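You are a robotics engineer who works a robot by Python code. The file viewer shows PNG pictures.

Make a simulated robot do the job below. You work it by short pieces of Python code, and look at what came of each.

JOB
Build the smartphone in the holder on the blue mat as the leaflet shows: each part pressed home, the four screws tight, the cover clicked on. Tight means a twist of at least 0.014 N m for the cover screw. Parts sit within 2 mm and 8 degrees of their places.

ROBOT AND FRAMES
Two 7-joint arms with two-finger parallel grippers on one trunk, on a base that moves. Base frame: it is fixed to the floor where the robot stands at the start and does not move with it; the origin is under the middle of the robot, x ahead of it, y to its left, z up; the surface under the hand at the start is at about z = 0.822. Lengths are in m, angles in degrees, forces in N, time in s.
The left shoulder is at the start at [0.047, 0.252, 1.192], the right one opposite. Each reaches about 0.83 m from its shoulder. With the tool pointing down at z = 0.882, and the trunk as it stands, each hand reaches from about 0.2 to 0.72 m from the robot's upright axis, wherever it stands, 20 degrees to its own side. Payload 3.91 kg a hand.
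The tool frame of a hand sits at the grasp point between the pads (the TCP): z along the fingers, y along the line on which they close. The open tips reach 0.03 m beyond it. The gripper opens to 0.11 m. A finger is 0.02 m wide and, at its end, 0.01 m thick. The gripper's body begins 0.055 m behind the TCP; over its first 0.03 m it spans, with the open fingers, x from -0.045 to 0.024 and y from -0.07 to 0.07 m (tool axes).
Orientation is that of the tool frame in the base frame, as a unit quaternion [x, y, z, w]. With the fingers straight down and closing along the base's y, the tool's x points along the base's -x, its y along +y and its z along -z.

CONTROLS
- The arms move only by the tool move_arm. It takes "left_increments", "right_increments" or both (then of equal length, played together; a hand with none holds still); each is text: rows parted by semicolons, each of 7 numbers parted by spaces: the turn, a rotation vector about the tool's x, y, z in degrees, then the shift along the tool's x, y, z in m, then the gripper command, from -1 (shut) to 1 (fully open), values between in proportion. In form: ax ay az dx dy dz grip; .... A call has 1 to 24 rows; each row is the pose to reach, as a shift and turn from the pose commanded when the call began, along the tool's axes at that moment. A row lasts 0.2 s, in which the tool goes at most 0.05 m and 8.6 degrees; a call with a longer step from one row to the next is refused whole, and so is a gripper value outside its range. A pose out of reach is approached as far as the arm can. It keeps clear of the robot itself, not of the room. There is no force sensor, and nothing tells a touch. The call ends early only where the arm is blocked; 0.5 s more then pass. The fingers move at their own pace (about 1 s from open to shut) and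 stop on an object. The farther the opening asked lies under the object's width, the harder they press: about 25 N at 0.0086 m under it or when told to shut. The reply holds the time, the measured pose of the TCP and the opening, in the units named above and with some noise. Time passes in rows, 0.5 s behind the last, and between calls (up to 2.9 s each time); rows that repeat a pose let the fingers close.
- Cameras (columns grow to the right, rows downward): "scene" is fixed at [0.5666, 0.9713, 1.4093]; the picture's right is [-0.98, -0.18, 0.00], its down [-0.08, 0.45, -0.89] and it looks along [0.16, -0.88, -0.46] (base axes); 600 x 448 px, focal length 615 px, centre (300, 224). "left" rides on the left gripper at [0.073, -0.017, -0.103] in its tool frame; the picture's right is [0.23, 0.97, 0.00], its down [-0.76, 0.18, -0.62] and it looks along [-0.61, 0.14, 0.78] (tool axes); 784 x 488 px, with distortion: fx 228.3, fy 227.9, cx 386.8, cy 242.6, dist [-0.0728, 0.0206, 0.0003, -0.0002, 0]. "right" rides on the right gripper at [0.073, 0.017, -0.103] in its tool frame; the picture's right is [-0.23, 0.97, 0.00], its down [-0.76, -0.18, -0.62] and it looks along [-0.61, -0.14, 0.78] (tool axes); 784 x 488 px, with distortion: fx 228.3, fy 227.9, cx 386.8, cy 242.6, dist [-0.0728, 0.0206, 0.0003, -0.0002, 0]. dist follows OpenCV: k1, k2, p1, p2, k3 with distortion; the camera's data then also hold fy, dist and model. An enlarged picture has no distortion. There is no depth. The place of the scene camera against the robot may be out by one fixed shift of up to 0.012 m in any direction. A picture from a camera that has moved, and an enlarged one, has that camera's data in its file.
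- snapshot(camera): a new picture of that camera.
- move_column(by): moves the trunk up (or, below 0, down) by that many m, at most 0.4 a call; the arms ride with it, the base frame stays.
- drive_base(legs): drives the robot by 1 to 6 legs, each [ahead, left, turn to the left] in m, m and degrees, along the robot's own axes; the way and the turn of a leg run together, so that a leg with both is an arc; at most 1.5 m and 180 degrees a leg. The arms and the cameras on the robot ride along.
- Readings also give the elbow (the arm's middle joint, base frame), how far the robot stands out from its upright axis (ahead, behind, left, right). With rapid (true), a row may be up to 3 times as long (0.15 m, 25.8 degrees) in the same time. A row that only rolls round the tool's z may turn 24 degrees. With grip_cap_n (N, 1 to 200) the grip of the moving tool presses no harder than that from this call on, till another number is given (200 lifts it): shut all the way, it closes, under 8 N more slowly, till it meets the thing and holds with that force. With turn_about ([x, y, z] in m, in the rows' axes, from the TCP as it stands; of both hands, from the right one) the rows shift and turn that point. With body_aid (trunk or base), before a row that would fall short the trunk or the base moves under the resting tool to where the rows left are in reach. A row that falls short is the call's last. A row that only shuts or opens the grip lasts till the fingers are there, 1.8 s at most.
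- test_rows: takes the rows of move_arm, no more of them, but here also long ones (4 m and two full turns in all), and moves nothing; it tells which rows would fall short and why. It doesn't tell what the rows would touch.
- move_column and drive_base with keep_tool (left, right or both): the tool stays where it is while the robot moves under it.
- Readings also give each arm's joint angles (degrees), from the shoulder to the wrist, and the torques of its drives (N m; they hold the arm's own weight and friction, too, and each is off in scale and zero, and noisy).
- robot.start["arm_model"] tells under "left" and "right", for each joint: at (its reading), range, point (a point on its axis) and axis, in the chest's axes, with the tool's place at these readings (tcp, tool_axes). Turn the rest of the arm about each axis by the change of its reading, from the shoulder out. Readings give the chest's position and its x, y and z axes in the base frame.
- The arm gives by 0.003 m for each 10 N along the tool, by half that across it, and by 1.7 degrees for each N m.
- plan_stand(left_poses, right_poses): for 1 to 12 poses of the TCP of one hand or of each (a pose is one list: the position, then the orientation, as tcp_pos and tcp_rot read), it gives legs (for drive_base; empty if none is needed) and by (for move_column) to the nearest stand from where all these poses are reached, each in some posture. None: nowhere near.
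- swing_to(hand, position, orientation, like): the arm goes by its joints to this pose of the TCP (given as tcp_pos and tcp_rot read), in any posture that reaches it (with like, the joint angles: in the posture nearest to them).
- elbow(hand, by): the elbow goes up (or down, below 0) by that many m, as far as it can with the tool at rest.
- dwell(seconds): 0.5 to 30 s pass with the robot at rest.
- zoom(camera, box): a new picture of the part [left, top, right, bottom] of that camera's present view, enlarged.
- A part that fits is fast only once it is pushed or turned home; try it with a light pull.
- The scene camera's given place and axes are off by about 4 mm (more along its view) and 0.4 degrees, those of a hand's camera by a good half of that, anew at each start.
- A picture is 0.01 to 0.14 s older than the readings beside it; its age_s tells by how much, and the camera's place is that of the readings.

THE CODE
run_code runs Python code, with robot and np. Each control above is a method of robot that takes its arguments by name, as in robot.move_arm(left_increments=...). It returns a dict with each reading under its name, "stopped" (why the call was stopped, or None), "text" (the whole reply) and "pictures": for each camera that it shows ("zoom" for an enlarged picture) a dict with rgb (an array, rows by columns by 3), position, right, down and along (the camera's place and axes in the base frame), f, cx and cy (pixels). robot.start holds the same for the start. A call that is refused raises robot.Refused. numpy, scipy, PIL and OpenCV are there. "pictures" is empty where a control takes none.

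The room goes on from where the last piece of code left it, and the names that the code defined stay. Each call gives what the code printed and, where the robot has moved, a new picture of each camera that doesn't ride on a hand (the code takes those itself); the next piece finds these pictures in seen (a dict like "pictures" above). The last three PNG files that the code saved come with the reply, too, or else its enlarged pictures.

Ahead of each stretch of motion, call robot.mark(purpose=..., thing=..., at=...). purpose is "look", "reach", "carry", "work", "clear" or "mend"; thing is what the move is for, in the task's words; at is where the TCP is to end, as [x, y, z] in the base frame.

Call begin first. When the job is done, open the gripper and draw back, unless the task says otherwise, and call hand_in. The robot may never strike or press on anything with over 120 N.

Request:
begin()

```text
The code runs in /workdir/runs/start0.
clock: 0.0
left_tcp_pos: [0.431, -0.0367, 1.0773]
left_tcp_rot: [0.001, 1.0, 0.0, -0.001]
left_width: 0.11
left_joint angles: [122.8, 7.6, -91.3, 92.6, -77.9, 89.8, -95.2]
left_joint torques: [17.84, 0.62, 9.43, -1.21, -0.05, 0.11, -0.09]
left_elbow: [0.3742, 0.2651, 1.2608]
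right_tcp_pos: [0.328, -0.3223, 1.1002]
right_tcp_rot: [0.001, 1.0, 0.0, 0.001]
right_width: 0.1097
right_joint angles: [3.9, 116.7, 27.2, 134.0, -65.7, 78.4, -128.3]
right_joint torques: [7.55, 9.2, 6.38, -3.62, 0.11, -0.02, 0.03]
right_elbow: [0.117, -0.5422, 1.3419]
trunk travel left (down, up): [-0.45, 0.064]
robot x, y, heading: [-0.002, -0.0039, -0.2]
stands out: [0.478, 0.28, 0.324, 0.622]
chest position: [0.0281, 0.0006, 1.2004]
chest axes: [[0.936, 0.0, -0.352], [0.0, 1.0, 0.0], [0.352, 0.0, 0.936]]
at 0 s; pictures: scene
```

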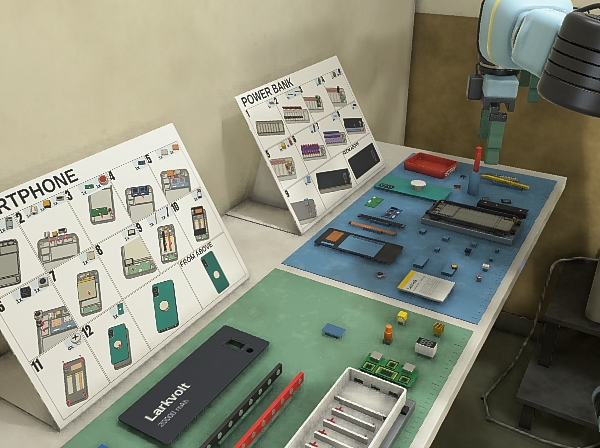

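```python
import numpy as np, cv2
from PIL import Image
print(robot.start.keys())
print(robot.start['arm_model'])
print(robot.start['text'])
def save(p,name):
    Image.fromarray(np.asarray(p['rgb']).astype(np.uint8)).save(name)
r=robot.snapshot(camera='left'); print(r['text']); pl=r['pictures']['left']; save(pl,'l.png')
r=robot.snapshot(camera='right'); pr=r['pictures']['right']; save(pr,'r.png')
print({k:v for k,v in pl.items() if k!='rgb'})
r=robot.zoom(camera='scene',box=[0,120,260,440]); print(r['text']); save(r['pictures']['zoom'],'z.png'); print(r['pictures']['zoom']['rgb'].shape)
```

```text
dict_keys(['stopped', 'text', 'clock', 'left_tcp_pos', 'left_tcp_rot', 'left_width', 'left_joint angles', 'left_joint torques', 'left_elbow', 'right_tcp_pos', 'right_tcp_rot', 'right_width', 'right_joint angles', 'right_joint torques', 'right_elbow', 'trunk travel left (down, up)', 'robot x, y, heading', 'stands out', 'chest position', 'chest axes', 'pictures', 'arm_model'])
{'left': {'at': [122.78, 7.57, -91.3, 92.56, -77.93, 89.78, -95.15], 'range': [[-66.0, 170.0], [-23.0, 147.0], [-147.0, 147.0], [2.0, 144.0], [-164.0, 164.0], [-115.0, 115.0], [-172.0, 172.0]], 'point': [[0.02, 0.182, 0.0], [0.02, 0.252, 0.0], [0.1032, 0.2651, 0.0536], [0.3011, 0.2661, 0.1802], [0.3346, 0.1708, 0.1991], [0.3525, -0.0372, 0.205], [0.3719, -0.0372, 0.1535]], 'axis': [[0.0, -1.0, 0.0], [-0.5414, 0.0, 0.8408], [-0.8335, -0.1317, -0.5367], [0.5387, 0.0225, -0.8422], [-0.0856, 0.9959, -0.0282], [0.9322, 0.0901, 0.3505], [-0.3519, 0.0, 0.936]], 'slides': [False, False, False, False, False, False, False], 'tcp': [0.4194, -0.0372, 0.0271], 'tool_axes': [[-0.936, -0.0003, -0.3519], [-0.0003, 1.0, -0.0001], [0.3519, 0.0, -0.936]]}, 'right': {'at': [3.89, 116.69, 27.24, 133.97, -65.72, 78.37, -128.28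], 'range': [[-66.0, 170.0], [-23.0, 147.0], [-147.0, 147.0], [2.0, 144.0], [-164.0, 164.0], [-115.0, 115.0], [-172.0, 172.0]], 'point': [[0.02, -0.182, 0.0], [0.02, -0.252, 0.0], [0.017, -0.3412, 0.0447], [0.0356, -0.5432, 0.1632], [0.1158, -0.4827, 0.1851], [0.2494, -0.3222, 0.1906], [0.2688, -0.3222, 0.1391]], 'axis': [[0.0, -1.0, 0.0], [-0.9977, 0.0, -0.0678], [-0.0304, -0.8935, 0.4481], [-0.5105, 0.3993, 0.7615], [0.6396, 0.7683, 0.026], [-0.7338, 0.6203, -0.2773], [0.3534, -0.0001, -0.9355]], 'slides': [False, False, False, False, False, False, False], 'tcp': [0.3165, -0.3222, 0.0128], 'tool_axes': [[-0.9355, 0.001, -0.3534], [0.0009, 1.0, 0.0002], [0.3534, -0.0001, -0.9355]]}}
clock: 0.0
left_tcp_pos: [0.431, -0.0367, 1.0773]
left_tcp_rot: [0.001, 1.0, 0.0, -0.001]
left_width: 0.11
left_joint angles: [122.8, 7.6, -91.3, 92.6, -77.9, 89.8, -95.2]
left_joint torques: [17.84, 0.62, 9.43, -1.21, -0.05, 0.11, -0.09]
left_elbow: [0.3742, 0.2651, 1.2608]
right_tcp_pos: [0.328, -0.3223, 1.1002]
right_tcp_rot: [0.001, 1.0, 0.0, 0.001]
right_width: 0.1097
right_joint angles: [3.9, 116.7, 27.2, 134.0, -65.7, 78.4, -128.3]
right_joint torques: [7.55, 9.2, 6.38, -3.62, 0.11, -0.02, 0.03]
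right_elbow: [0.117, -0.5422, 1.3419]
trunk travel left (down, up): [-0.45, 0.064]
robot x, y, heading: [-0.002, -0.0039, -0.2]
stands out: [0.478, 0.28, 0.324, 0.622]
chest position: [0.0281, 0.0006, 1.2004]
chest axes: [[0.936, 0.0, -0.352], [0.0, 1.0, 0.0], [0.352, 0.0, 0.936]]
taken
{'position': array([ 0.3581, -0.0529,  1.1807]), 'right': array([-0.2275,  0.9738, -0.0013]), 'down': array([0.7622, 0.1789, 0.6221]), 'along': array([ 0.6061,  0.1405, -0.7829]), 'f': 228.3, 'cx': 386.8, 'cy': 242.6, 'fy': 227.9, 'dist': array([-0.0728,  0.0206,  0.0003, -0.0002,  0.    ]), 'model': 'radial', 'age_s': 0.034}
1.40 times; it has an f, cx and cy of its own
(448, 600, 3)
at 0 s; pictures: l.png, r.png, z.png
```

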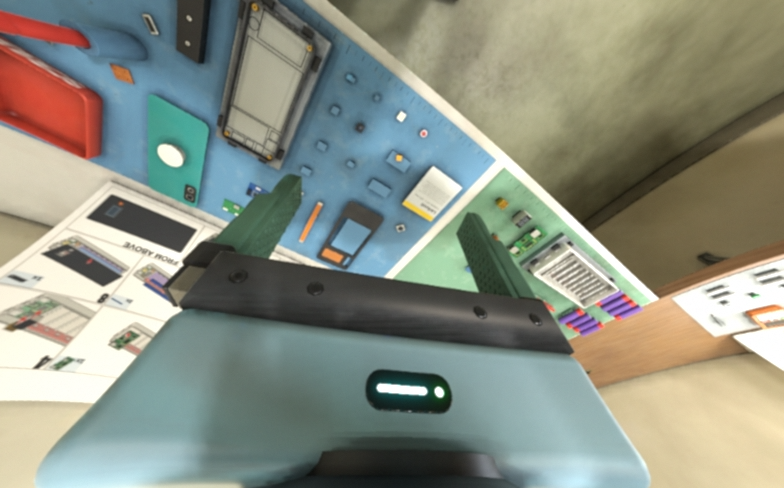

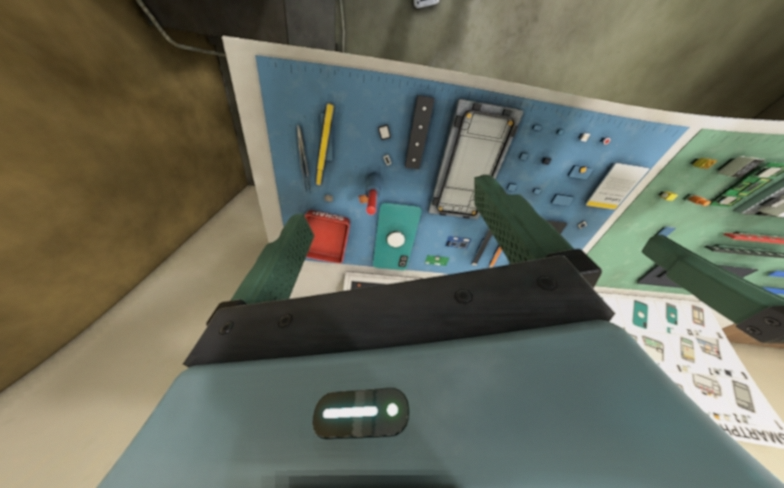

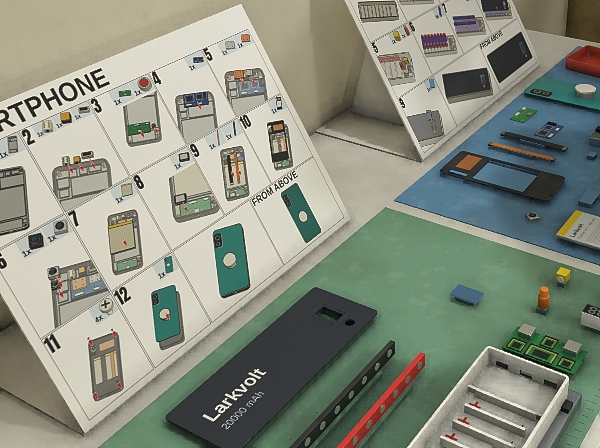

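```python
def zoom(cam,box,name=None,scale=1):
    r=robot.zoom(camera=cam,box=box); p=r['pictures']['zoom']
    if name:
        im=Image.fromarray(np.asarray(p['rgb']).astype(np.uint8))
        if scale!=1: im=im.resize((int(im.width*scale),int(im.height*scale)),Image.LANCZOS)
        im.save(name)
    return p
zoom('scene',[0,195,100,295],'a.png',2)
zoom('scene',[70,150,170,250],'b.png',2)
zoom('scene',[125,135,225,235],'c.png',2)
```

```text
at 0 s; pictures: a.png, b.png, c.png
```

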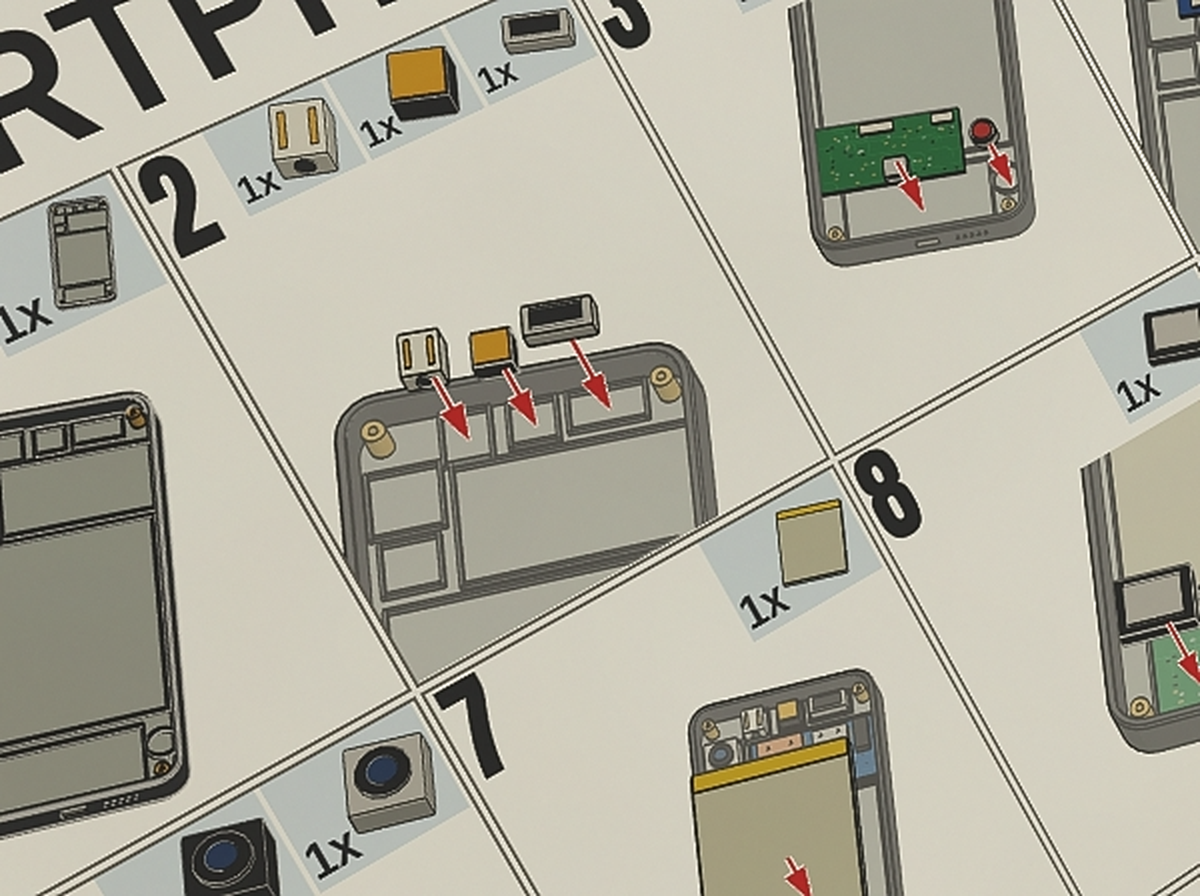

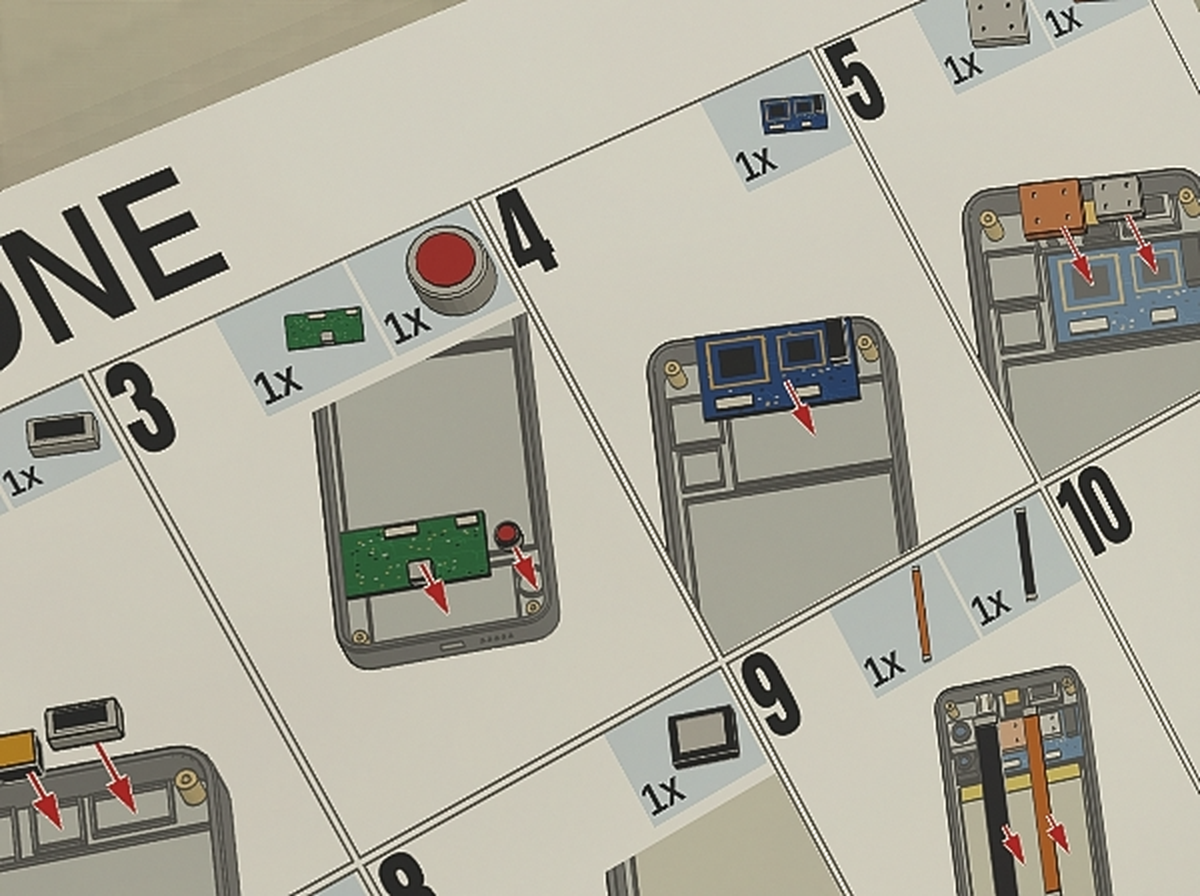

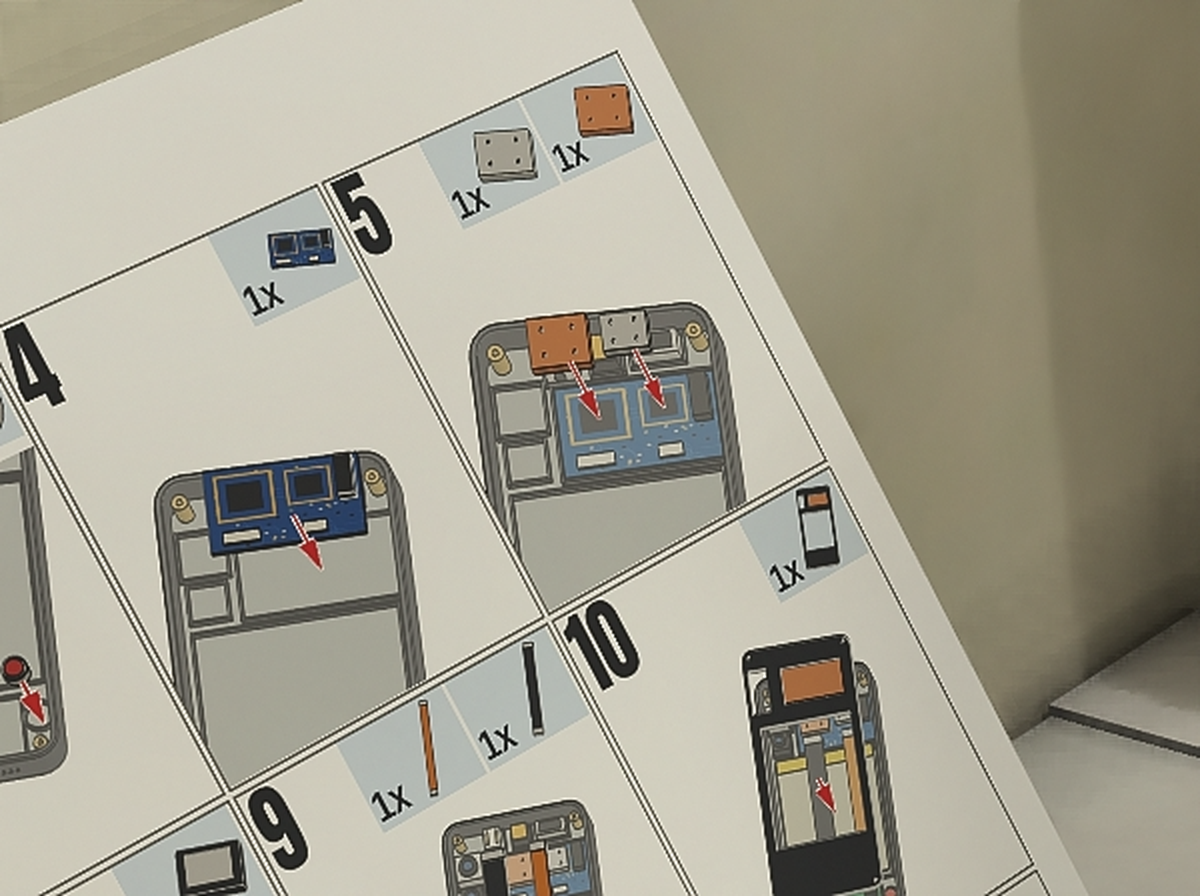

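```python
zoom('scene',[0,270,110,370],'a.png',2)
zoom('scene',[60,220,170,320],'b.png',2)
zoom('scene',[135,185,235,285],'c.png',2)
```

```text
at 0 s; pictures: a.png, b.png, c.png
```

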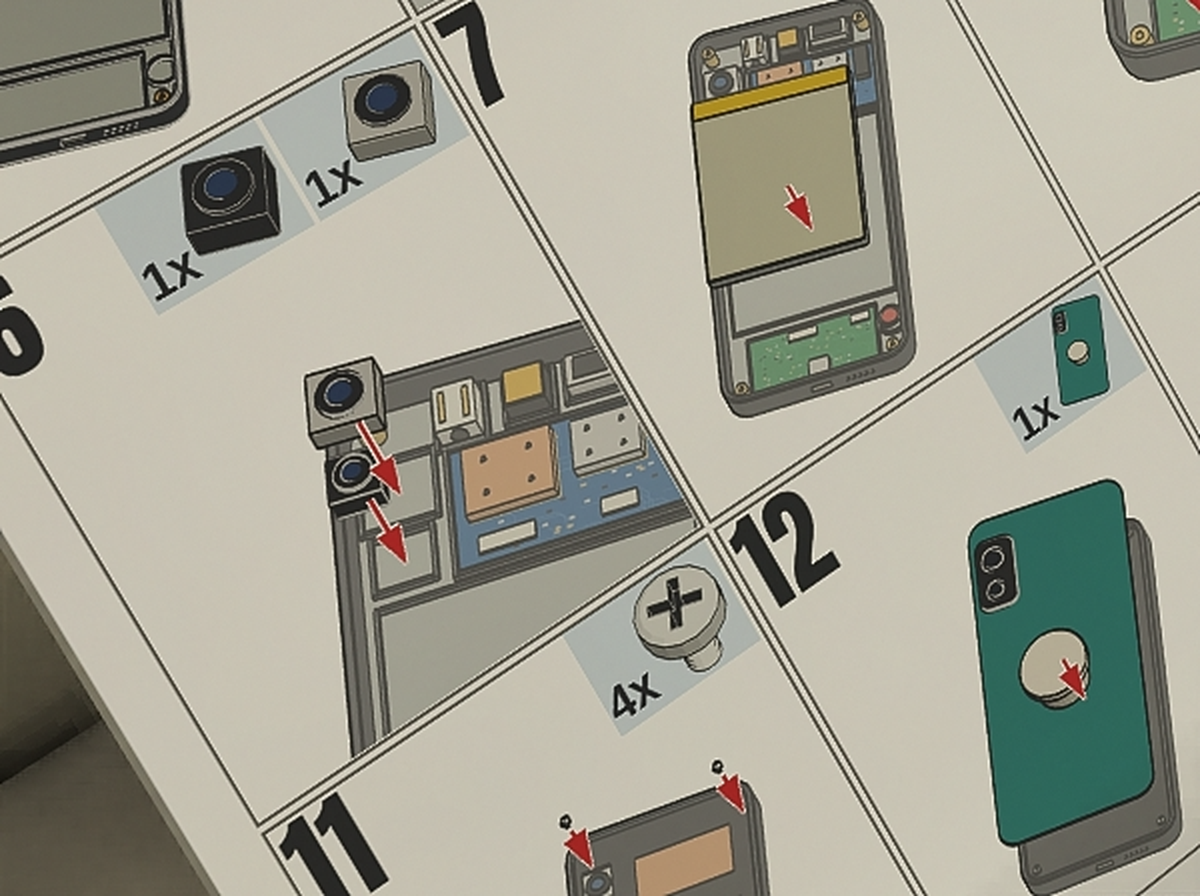

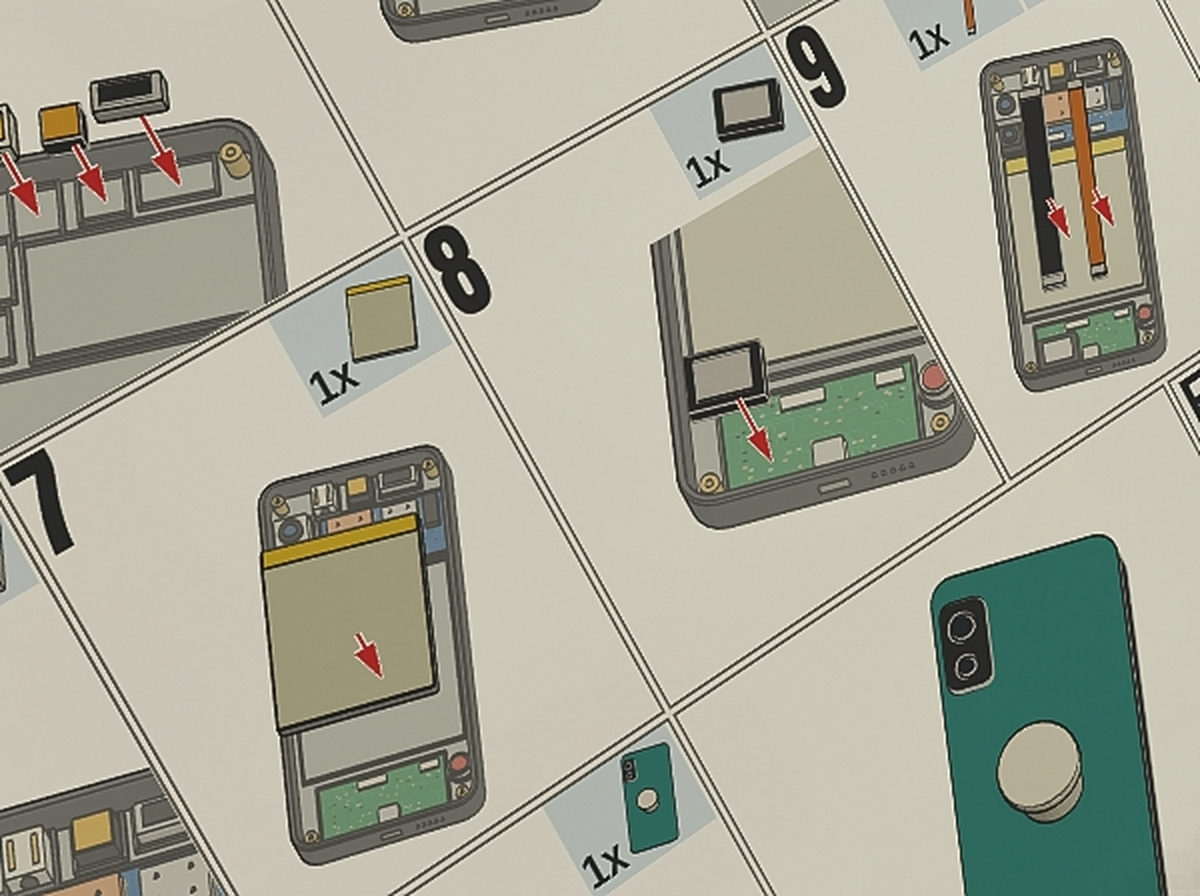

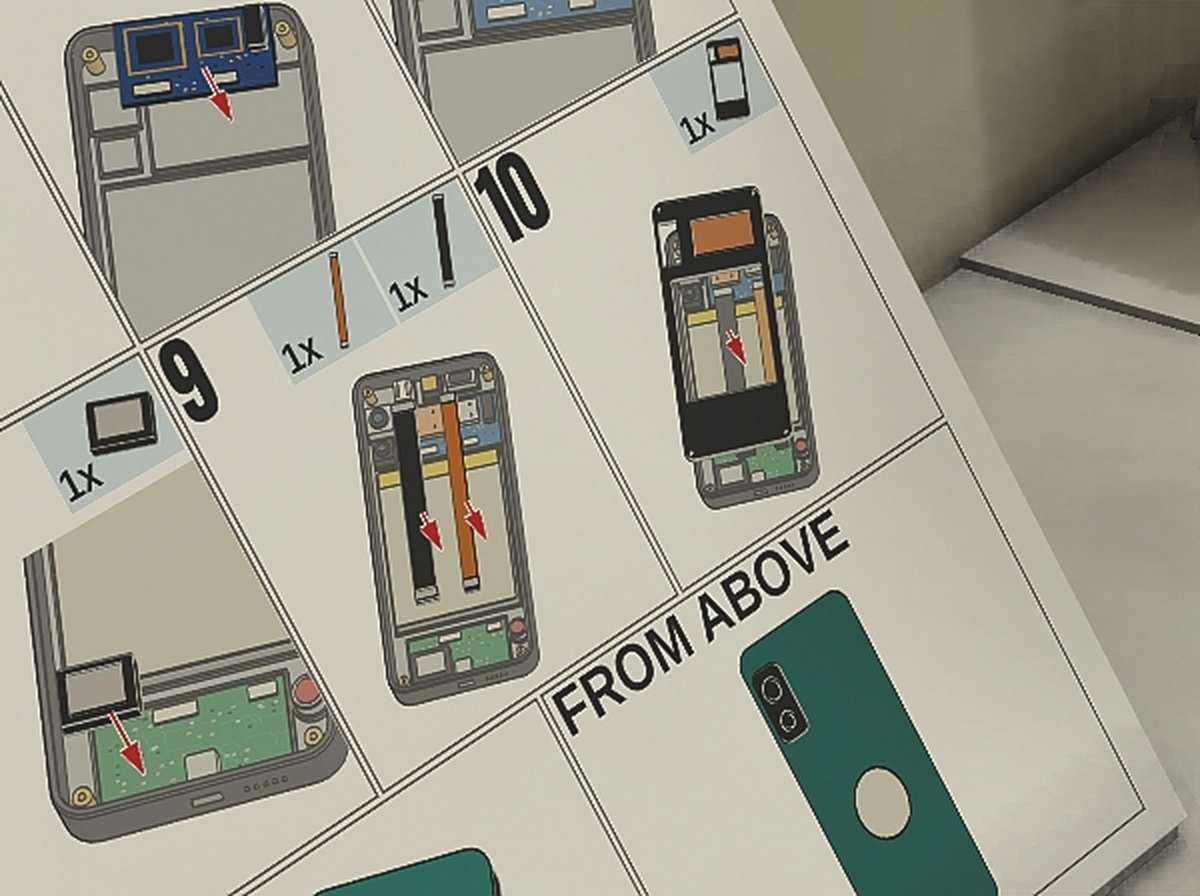

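```python
zoom('scene',[15,320,130,420],'a.png',2)
zoom('scene',[80,280,190,380],'b.png',2)
zoom('scene',[145,235,255,335],'c.png',2)
```

```text
at 0 s; pictures: a.png, b.png, c.png
```

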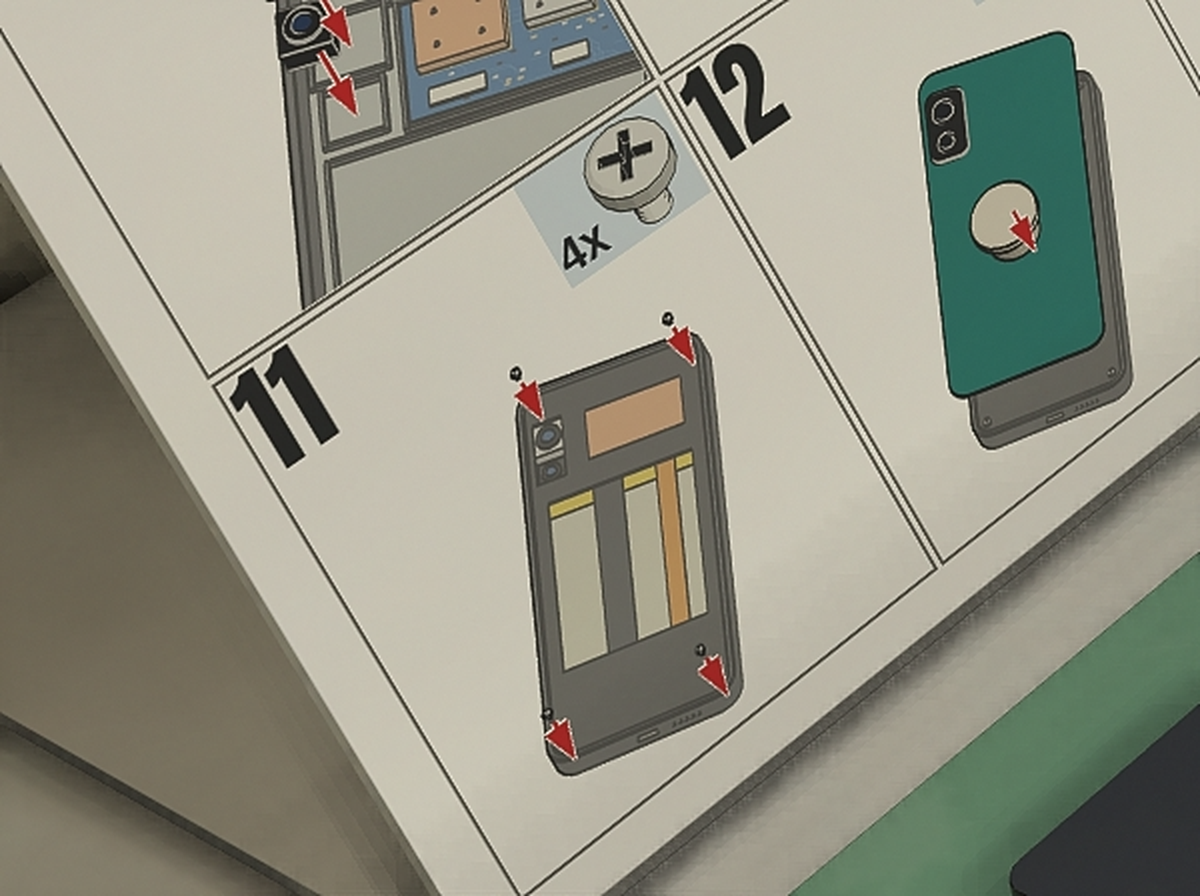

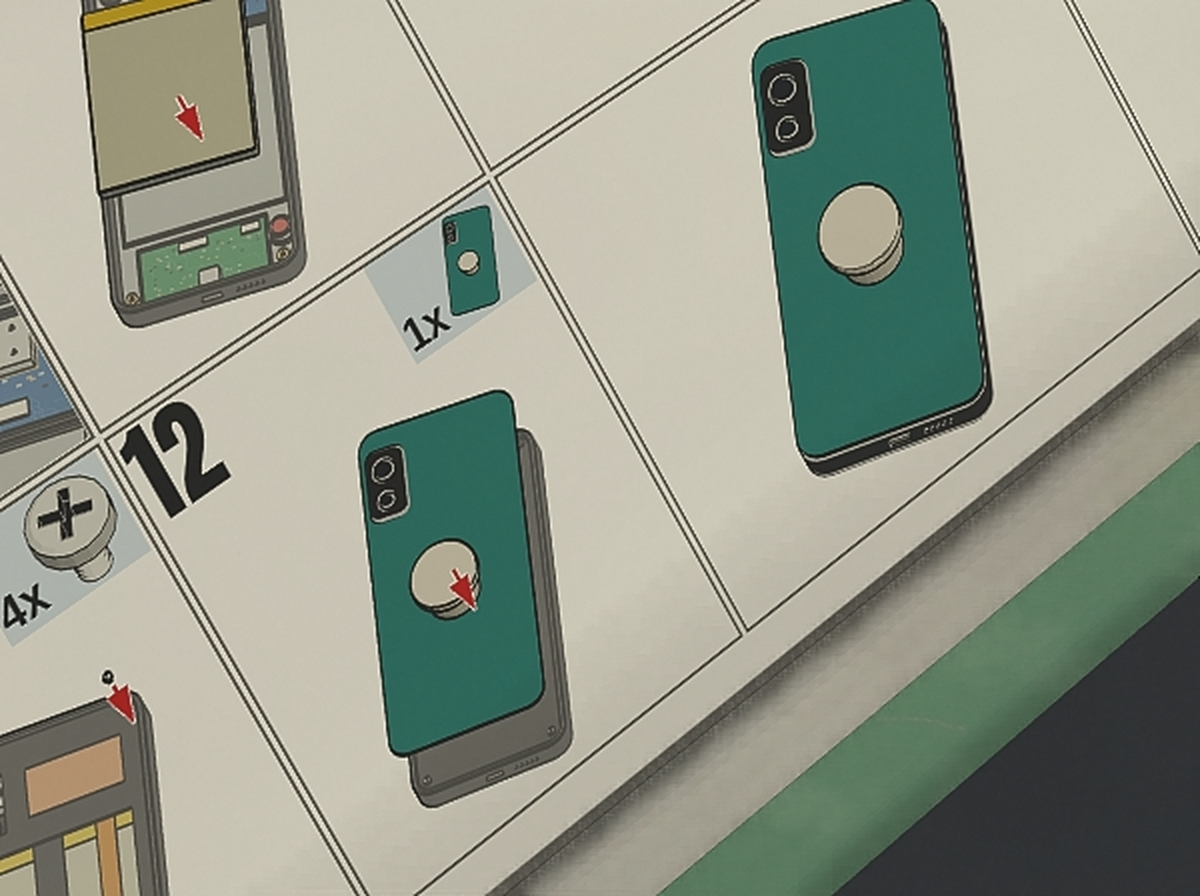

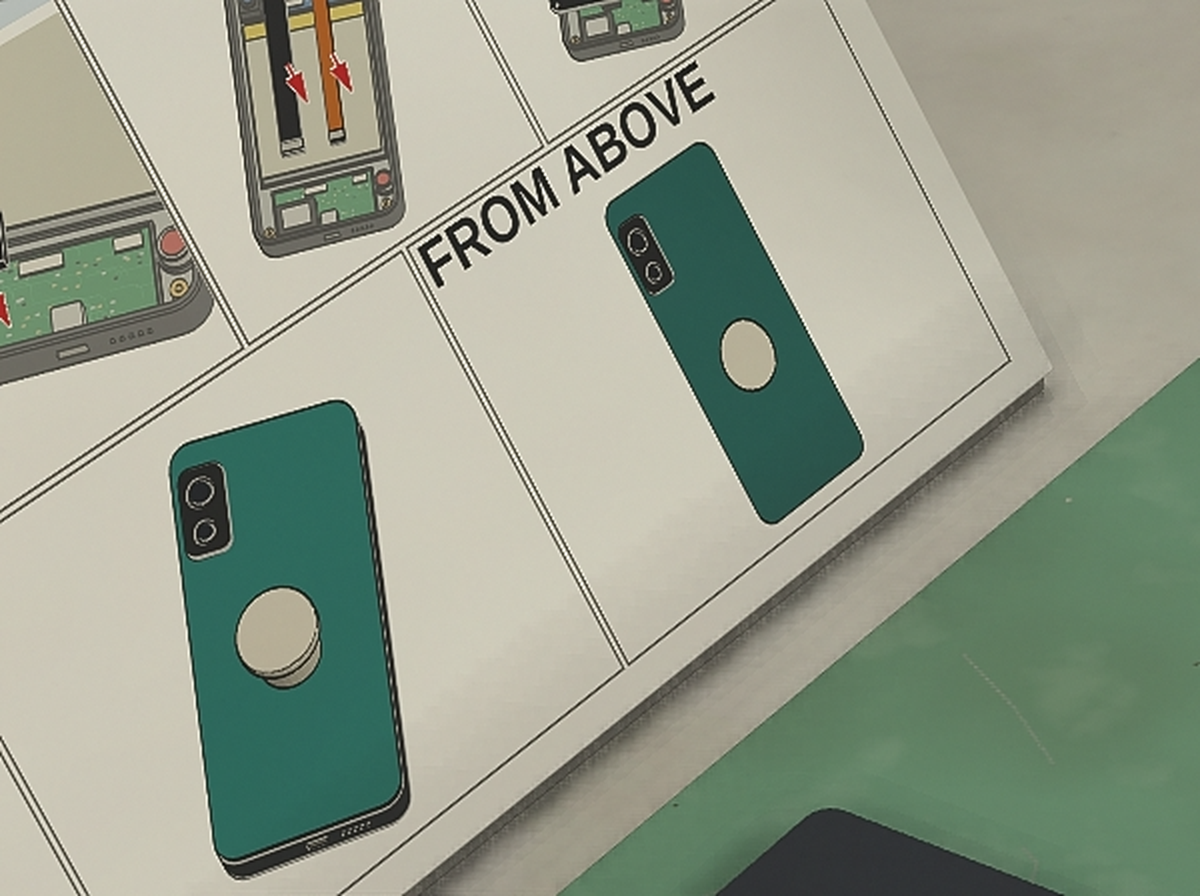

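```python
zoom('scene',[300,130,570,330],'a.png',2)
zoom('scene',[400,215,510,305],'b.png',2)
zoom('scene',[400,140,540,245],'c.png',2)
```

```text
at 0 s; pictures: a.png, b.png, c.png
```

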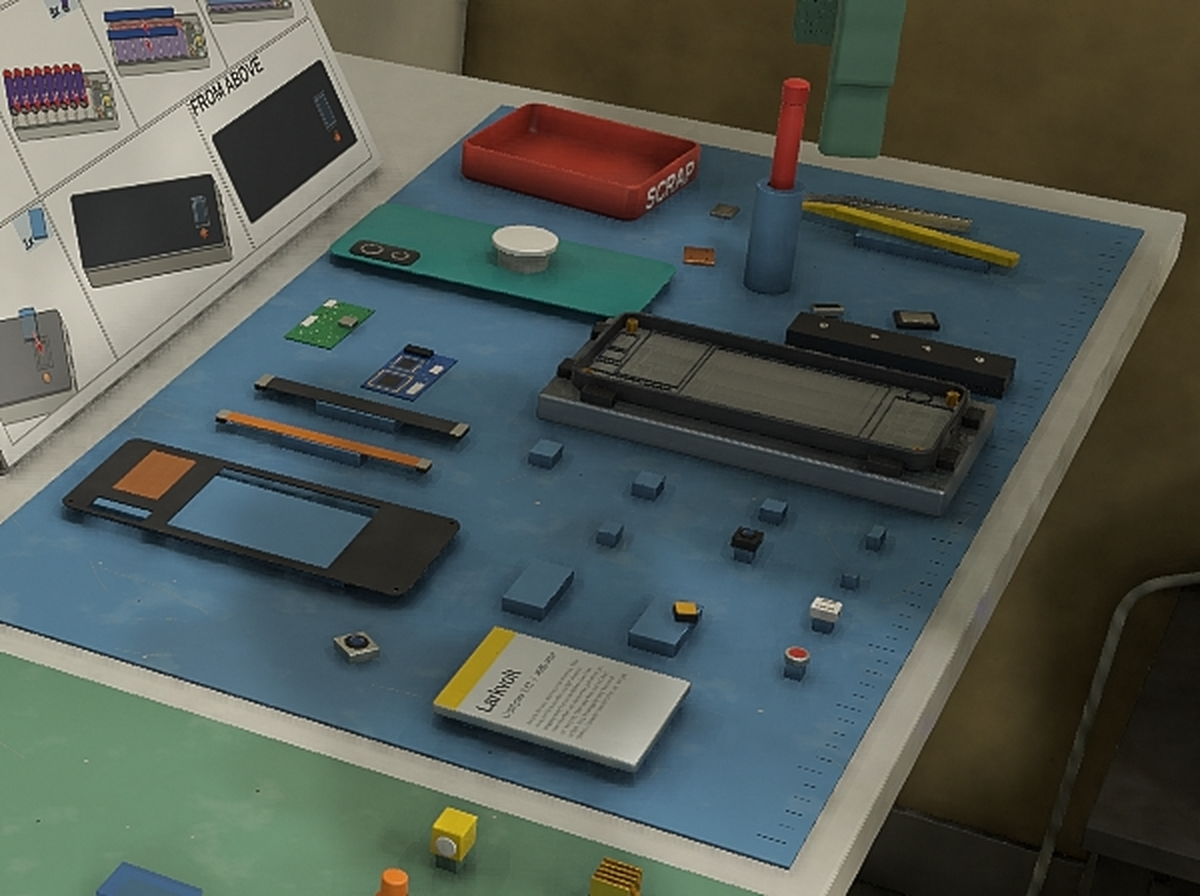

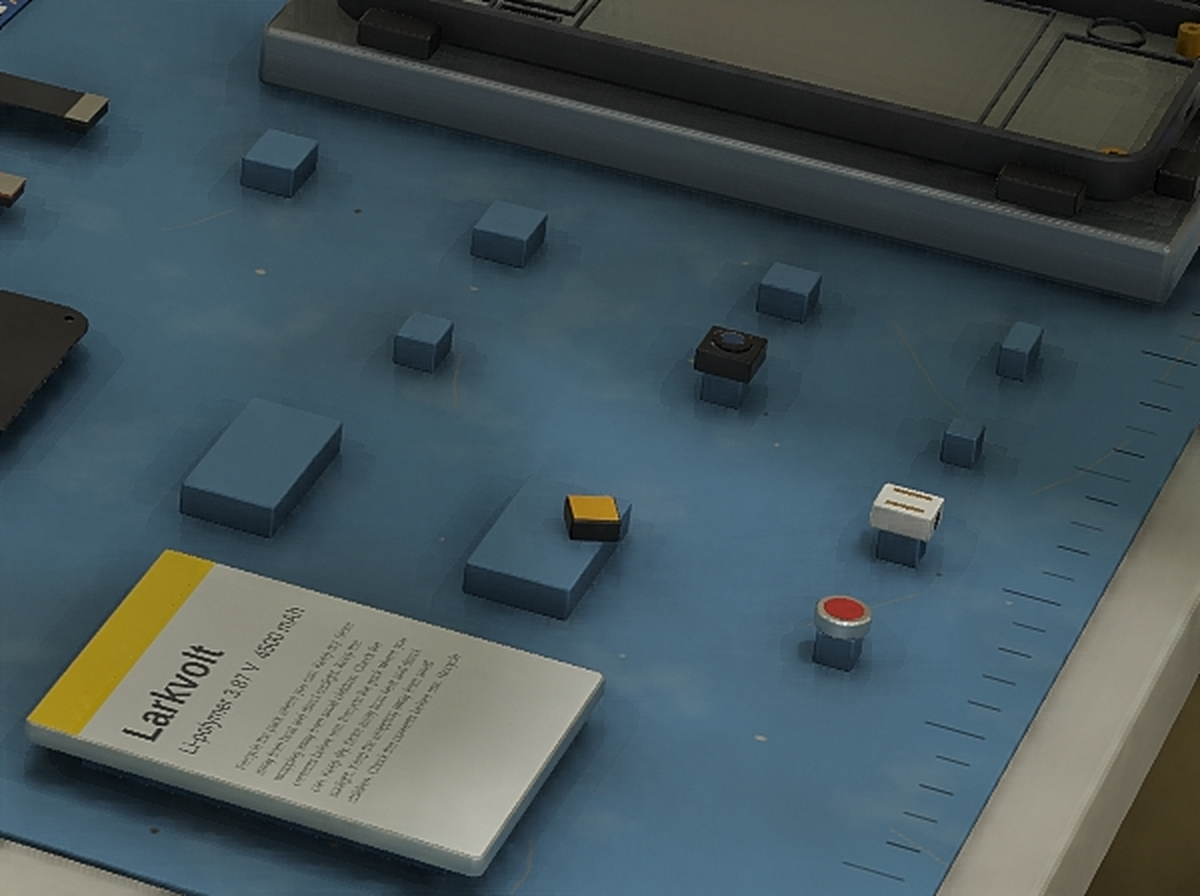

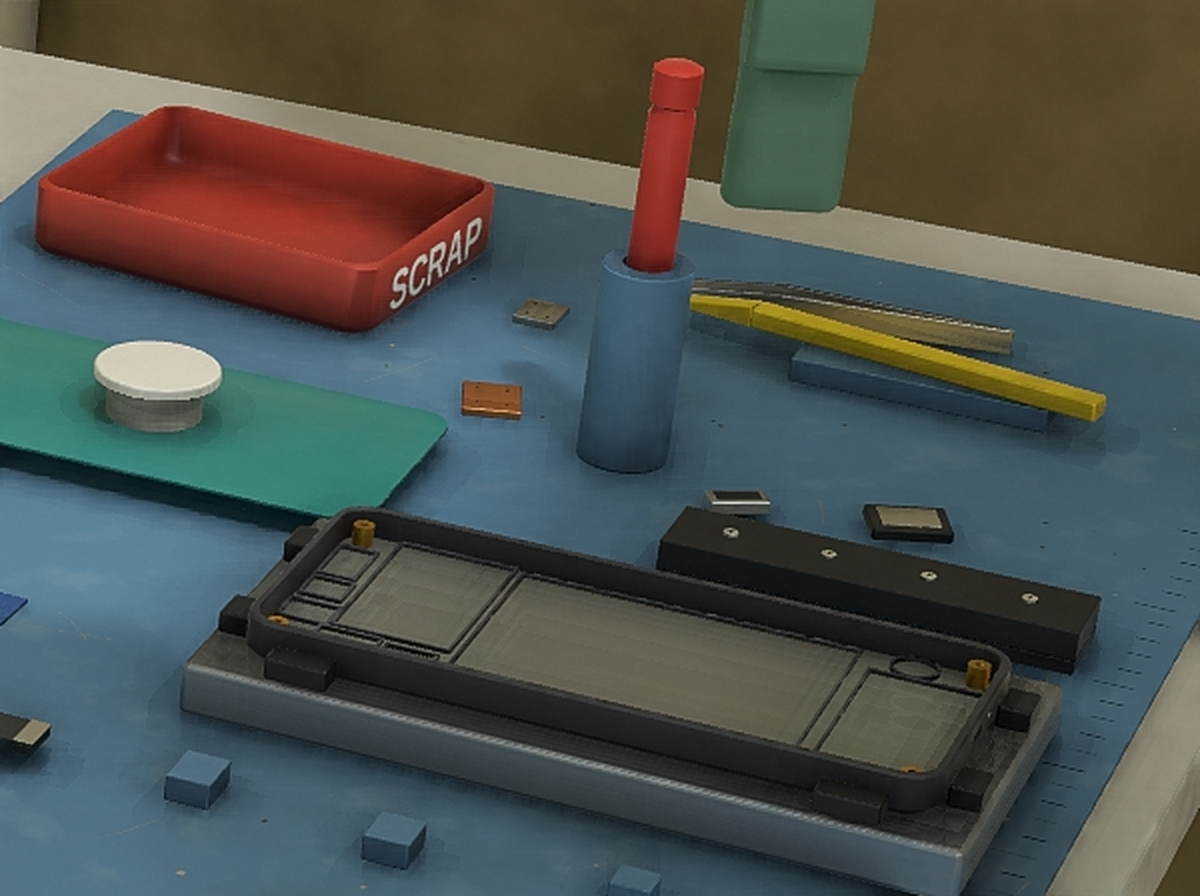

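```python
p=zoom('right',[250,60,700,300],'a.png',1.5)
print({k:v for k,v in p.items() if k!='rgb'}, p['rgb'].shape)
p=zoom('left',[130,0,470,280],'b.png',1.5)
print({k:v for k,v in p.items() if k!='rgb'}, p['rgb'].shape)
p=zoom('right',[420,85,540,225],'c.png',1.5)
print({k:v for k,v in p.items() if k!='rgb'}, p['rgb'].shape)
print({k:v for k,v in robot.start['pictures']['scene'].items() if k!='rgb'})
```

```text
{'position': array([ 0.256 , -0.3057,  1.2038]), 'right': array([0.2286, 0.9735, 0.0017]), 'down': array([ 0.7607, -0.1797,  0.6236]), 'along': array([ 0.6075, -0.1413, -0.7817]), 'f': 374.2, 'cx': 237.3, 'cy': 352.9, 'age_s': 0.036} (488, 784, 3)
{'position': array([ 0.3581, -0.0529,  1.1807]), 'right': array([-0.2275,  0.9738, -0.0013]), 'down': array([0.7622, 0.1789, 0.6221]), 'along': array([ 0.6061,  0.1405, -0.7829]), 'f': 372.6, 'cx': 543.2, 'cy': 423.3, 'age_s': 0.034} (488, 784, 3)
{'position': array([ 0.256 , -0.3057,  1.2038]), 'right': array([0.2286, 0.9735, 0.0017]), 'down': array([ 0.7607, -0.1797,  0.6236]), 'along': array([ 0.6075, -0.1413, -0.7817]), 'f': 747.0, 'cx': 72.5, 'cy': 546.1, 'age_s': 0.036} (488, 784, 3)
{'position': array([0.5666, 0.9713, 1.4093]), 'right': array([-0.9841, -0.1778,  0.    ]), 'down': array([-0.0814,  0.4503, -0.8892]), 'along': array([ 0.1581, -0.875 , -0.4576]), 'f': 615.4, 'cx': 300.0, 'cy': 224.0, 'age_s': 0.089}
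at 0 s; pictures: a.png, b.png, c.png
```

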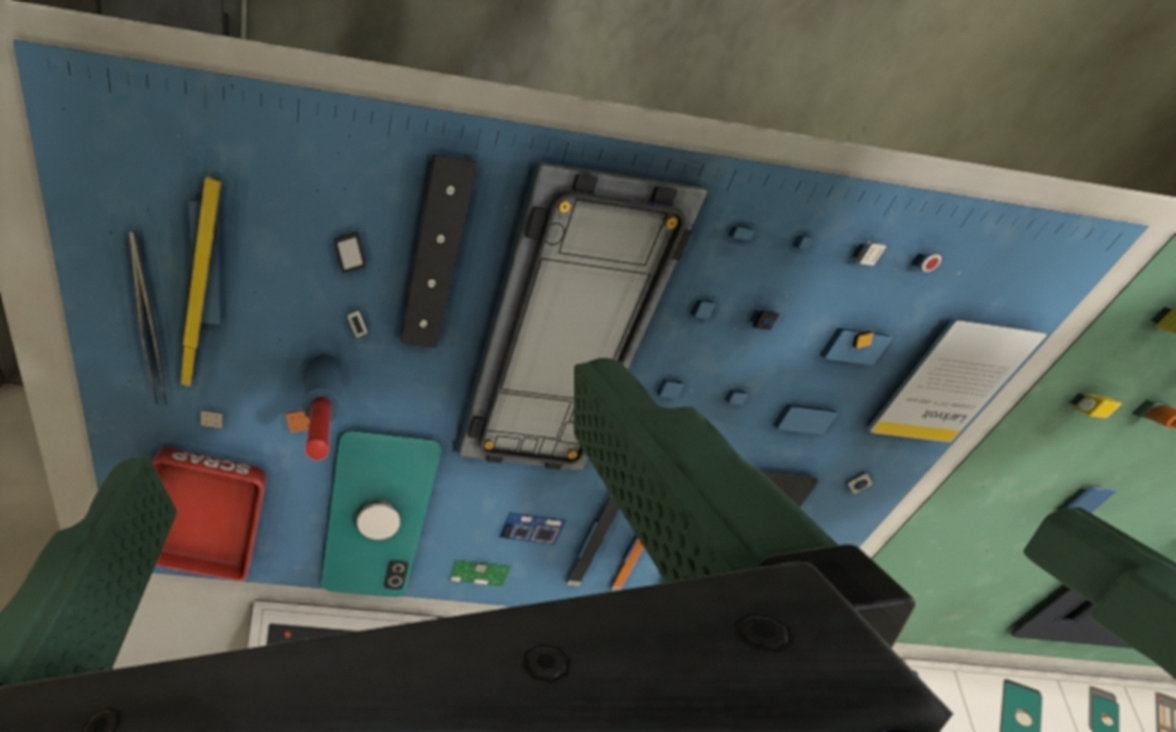

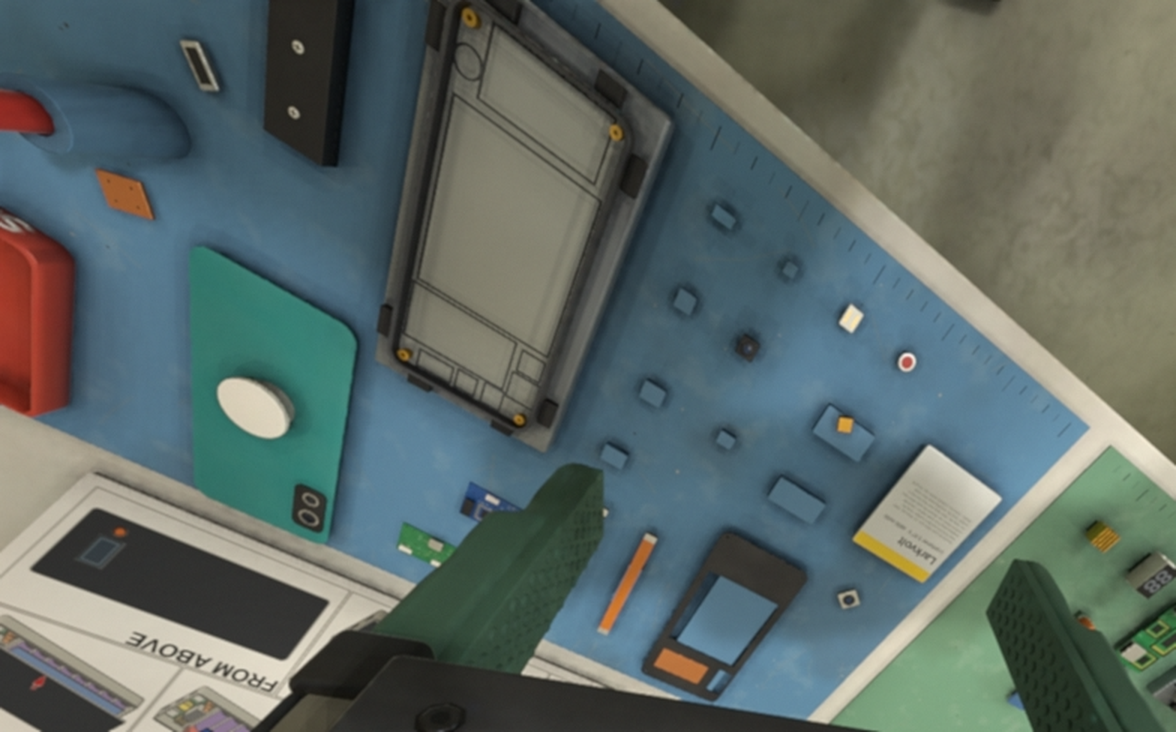

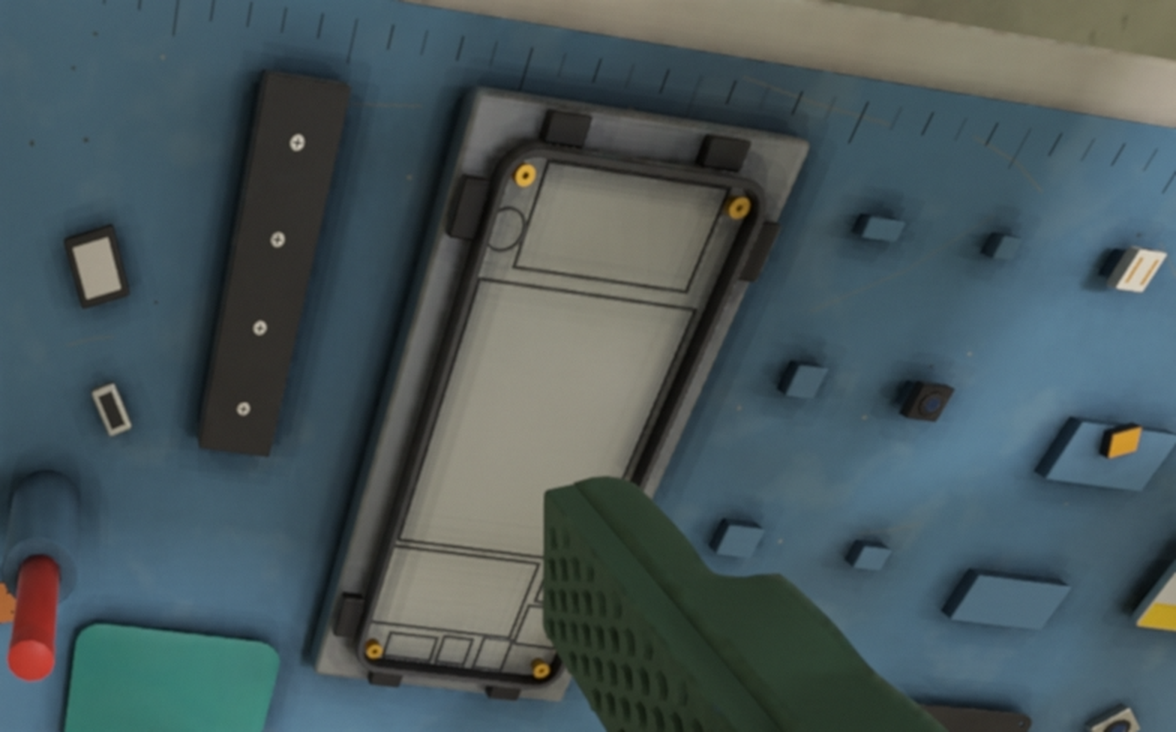

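```python
lib = r'''
import numpy as np, cv2, pickle
from PIL import Image, ImageDraw
from scipy.spatial.transform import Rotation as Rot
from scipy.optimize import least_squares
np.set_printoptions(precision=4,suppress=True,linewidth=160)
def save(a,name,scale=1):
    if isinstance(a,dict): a=a['rgb']
    im=Image.fromarray(np.asarray(a).astype(np.uint8))
    if scale!=1: im=im.resize((int(im.width*scale),int(im.height*scale)),Image.LANCZOS)
    im.save(name)
def camR(p):
    M=np.array([p['right'],p['down'],p['along']],float).T
    u,s,vt=np.linalg.svd(M); return u@vt
def proj(p,X):
    X=np.asarray(X,float); c=(X-p['position'])@camR(p)
    x=c[...,0]/c[...,2]; y=c[...,1]/c[...,2]
    if p.get('dist') is not None:
        k1,k2,p1,p2,k3=p['dist']; r2=x*x+y*y; g=1+k1*r2+k2*r2*r2+k3*r2**3
        x,y=x*g+2*p1*x*y+p2*(r2+2*x*x), y*g+p1*(r2+2*y*y)+2*p2*x*y
    return np.stack([p['f']*x+p['cx'],p.get('fy',p['f'])*y+p['cy']],-1)
def ray(p,uv):
    assert p.get('dist') is None
    uv=np.asarray(uv,float)
    d=np.stack([(uv[...,0]-p['cx'])/p['f'],(uv[...,1]-p['cy'])/p['f'],np.ones(uv.shape[:-1])],-1)@camR(p).T
    return d/np.linalg.norm(d,axis=-1,keepdims=True)
def onz(p,uv,z):
    d=ray(p,uv); t=(z-p['position'][2])/d[...,2]
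    return p['position']+d*np.asarray(t)[...,None]
def tri(obs):
    A=np.zeros((3,3)); b=np.zeros(3)
    for p,uv in obs:
        d=ray(p,uv); M=np.eye(3)-np.outer(d,d); A+=M; b+=M@p['position']
    X=np.linalg.solve(A,b)
    return X,[float(np.linalg.norm(np.cross(X-p['position'],ray(p,uv)))) for p,uv in obs]
'''
open('lib1.py','w').write(lib); exec(lib)
def zoom(cam,box,name=None,scale=1):
    r=robot.zoom(camera=cam,box=[float(b) for b in box]); p=r['pictures']['zoom']; p['cam']=cam; p['reading']={k:v for k,v in r.items() if k not in('pictures',)}
    if name: save(p,name,scale)
    return p
r=robot.zoom(camera='left',box=[200,50,330.6,131.3]); print(r.keys(), r['text'])
for i in range(5):
    r=robot.snapshot(camera='left'); p=r['pictures']['left']; print(r.keys(), p['position'].tolist(),p['along'].tolist())
for i in range(3):
    r=robot.zoom(camera='left',box=[200,50,330.6,131.3]); p=r['pictures']['zoom']; print(p['position'].tolist(),p['along'].tolist(),p['f'],p['cx'],p['cy'])
r=robot.zoom(camera='left',box=[250,80,290,110]); p=r['pictures']['zoom']; print(r['text'],p['f'],p['cx'],p['cy'])
import time
```

```text
dict_keys(['stopped', 'text', '5.30 times; it has an f, cx and cy of its own', 'pictures']) 5.30 times; it has an f, cx and cy of its own
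dict_keys(['stopped', 'text', 'taken', 'pictures']) [0.3581, -0.0529, 1.1807] [0.6061, 0.1405, -0.7829]
dict_keys(['stopped', 'text', 'taken', 'pictures']) [0.3581, -0.0529, 1.1807] [0.6061, 0.1405, -0.7829]
dict_keys(['stopped', 'text', 'taken', 'pictures']) [0.3581, -0.0529, 1.1807] [0.6061, 0.1405, -0.7829]
dict_keys(['stopped', 'text', 'taken', 'pictures']) [0.3581, -0.0529, 1.1807] [0.6061, 0.1405, -0.7829]
dict_keys(['stopped', 'text', 'taken', 'pictures']) [0.3581, -0.0529, 1.1807] [0.6061, 0.1405, -0.7829]
[0.3581, -0.0529, 1.1807] [0.6061, 0.1405, -0.7829] 1209.0 1071.9 1091.6
[0.3581, -0.0529, 1.1807] [0.6061, 0.1405, -0.7829] 1209.0 1071.9 1091.6
[0.3581, -0.0529, 1.1807] [0.6061, 0.1405, -0.7829] 1209.0 1071.9 1091.6
14.31 times; it has an f, cx and cy of its own 3266.1 2139.3 2456.8
at 0 s; pictures: 027_zoom.png, 028_zoom.png, 029_zoom.png
```

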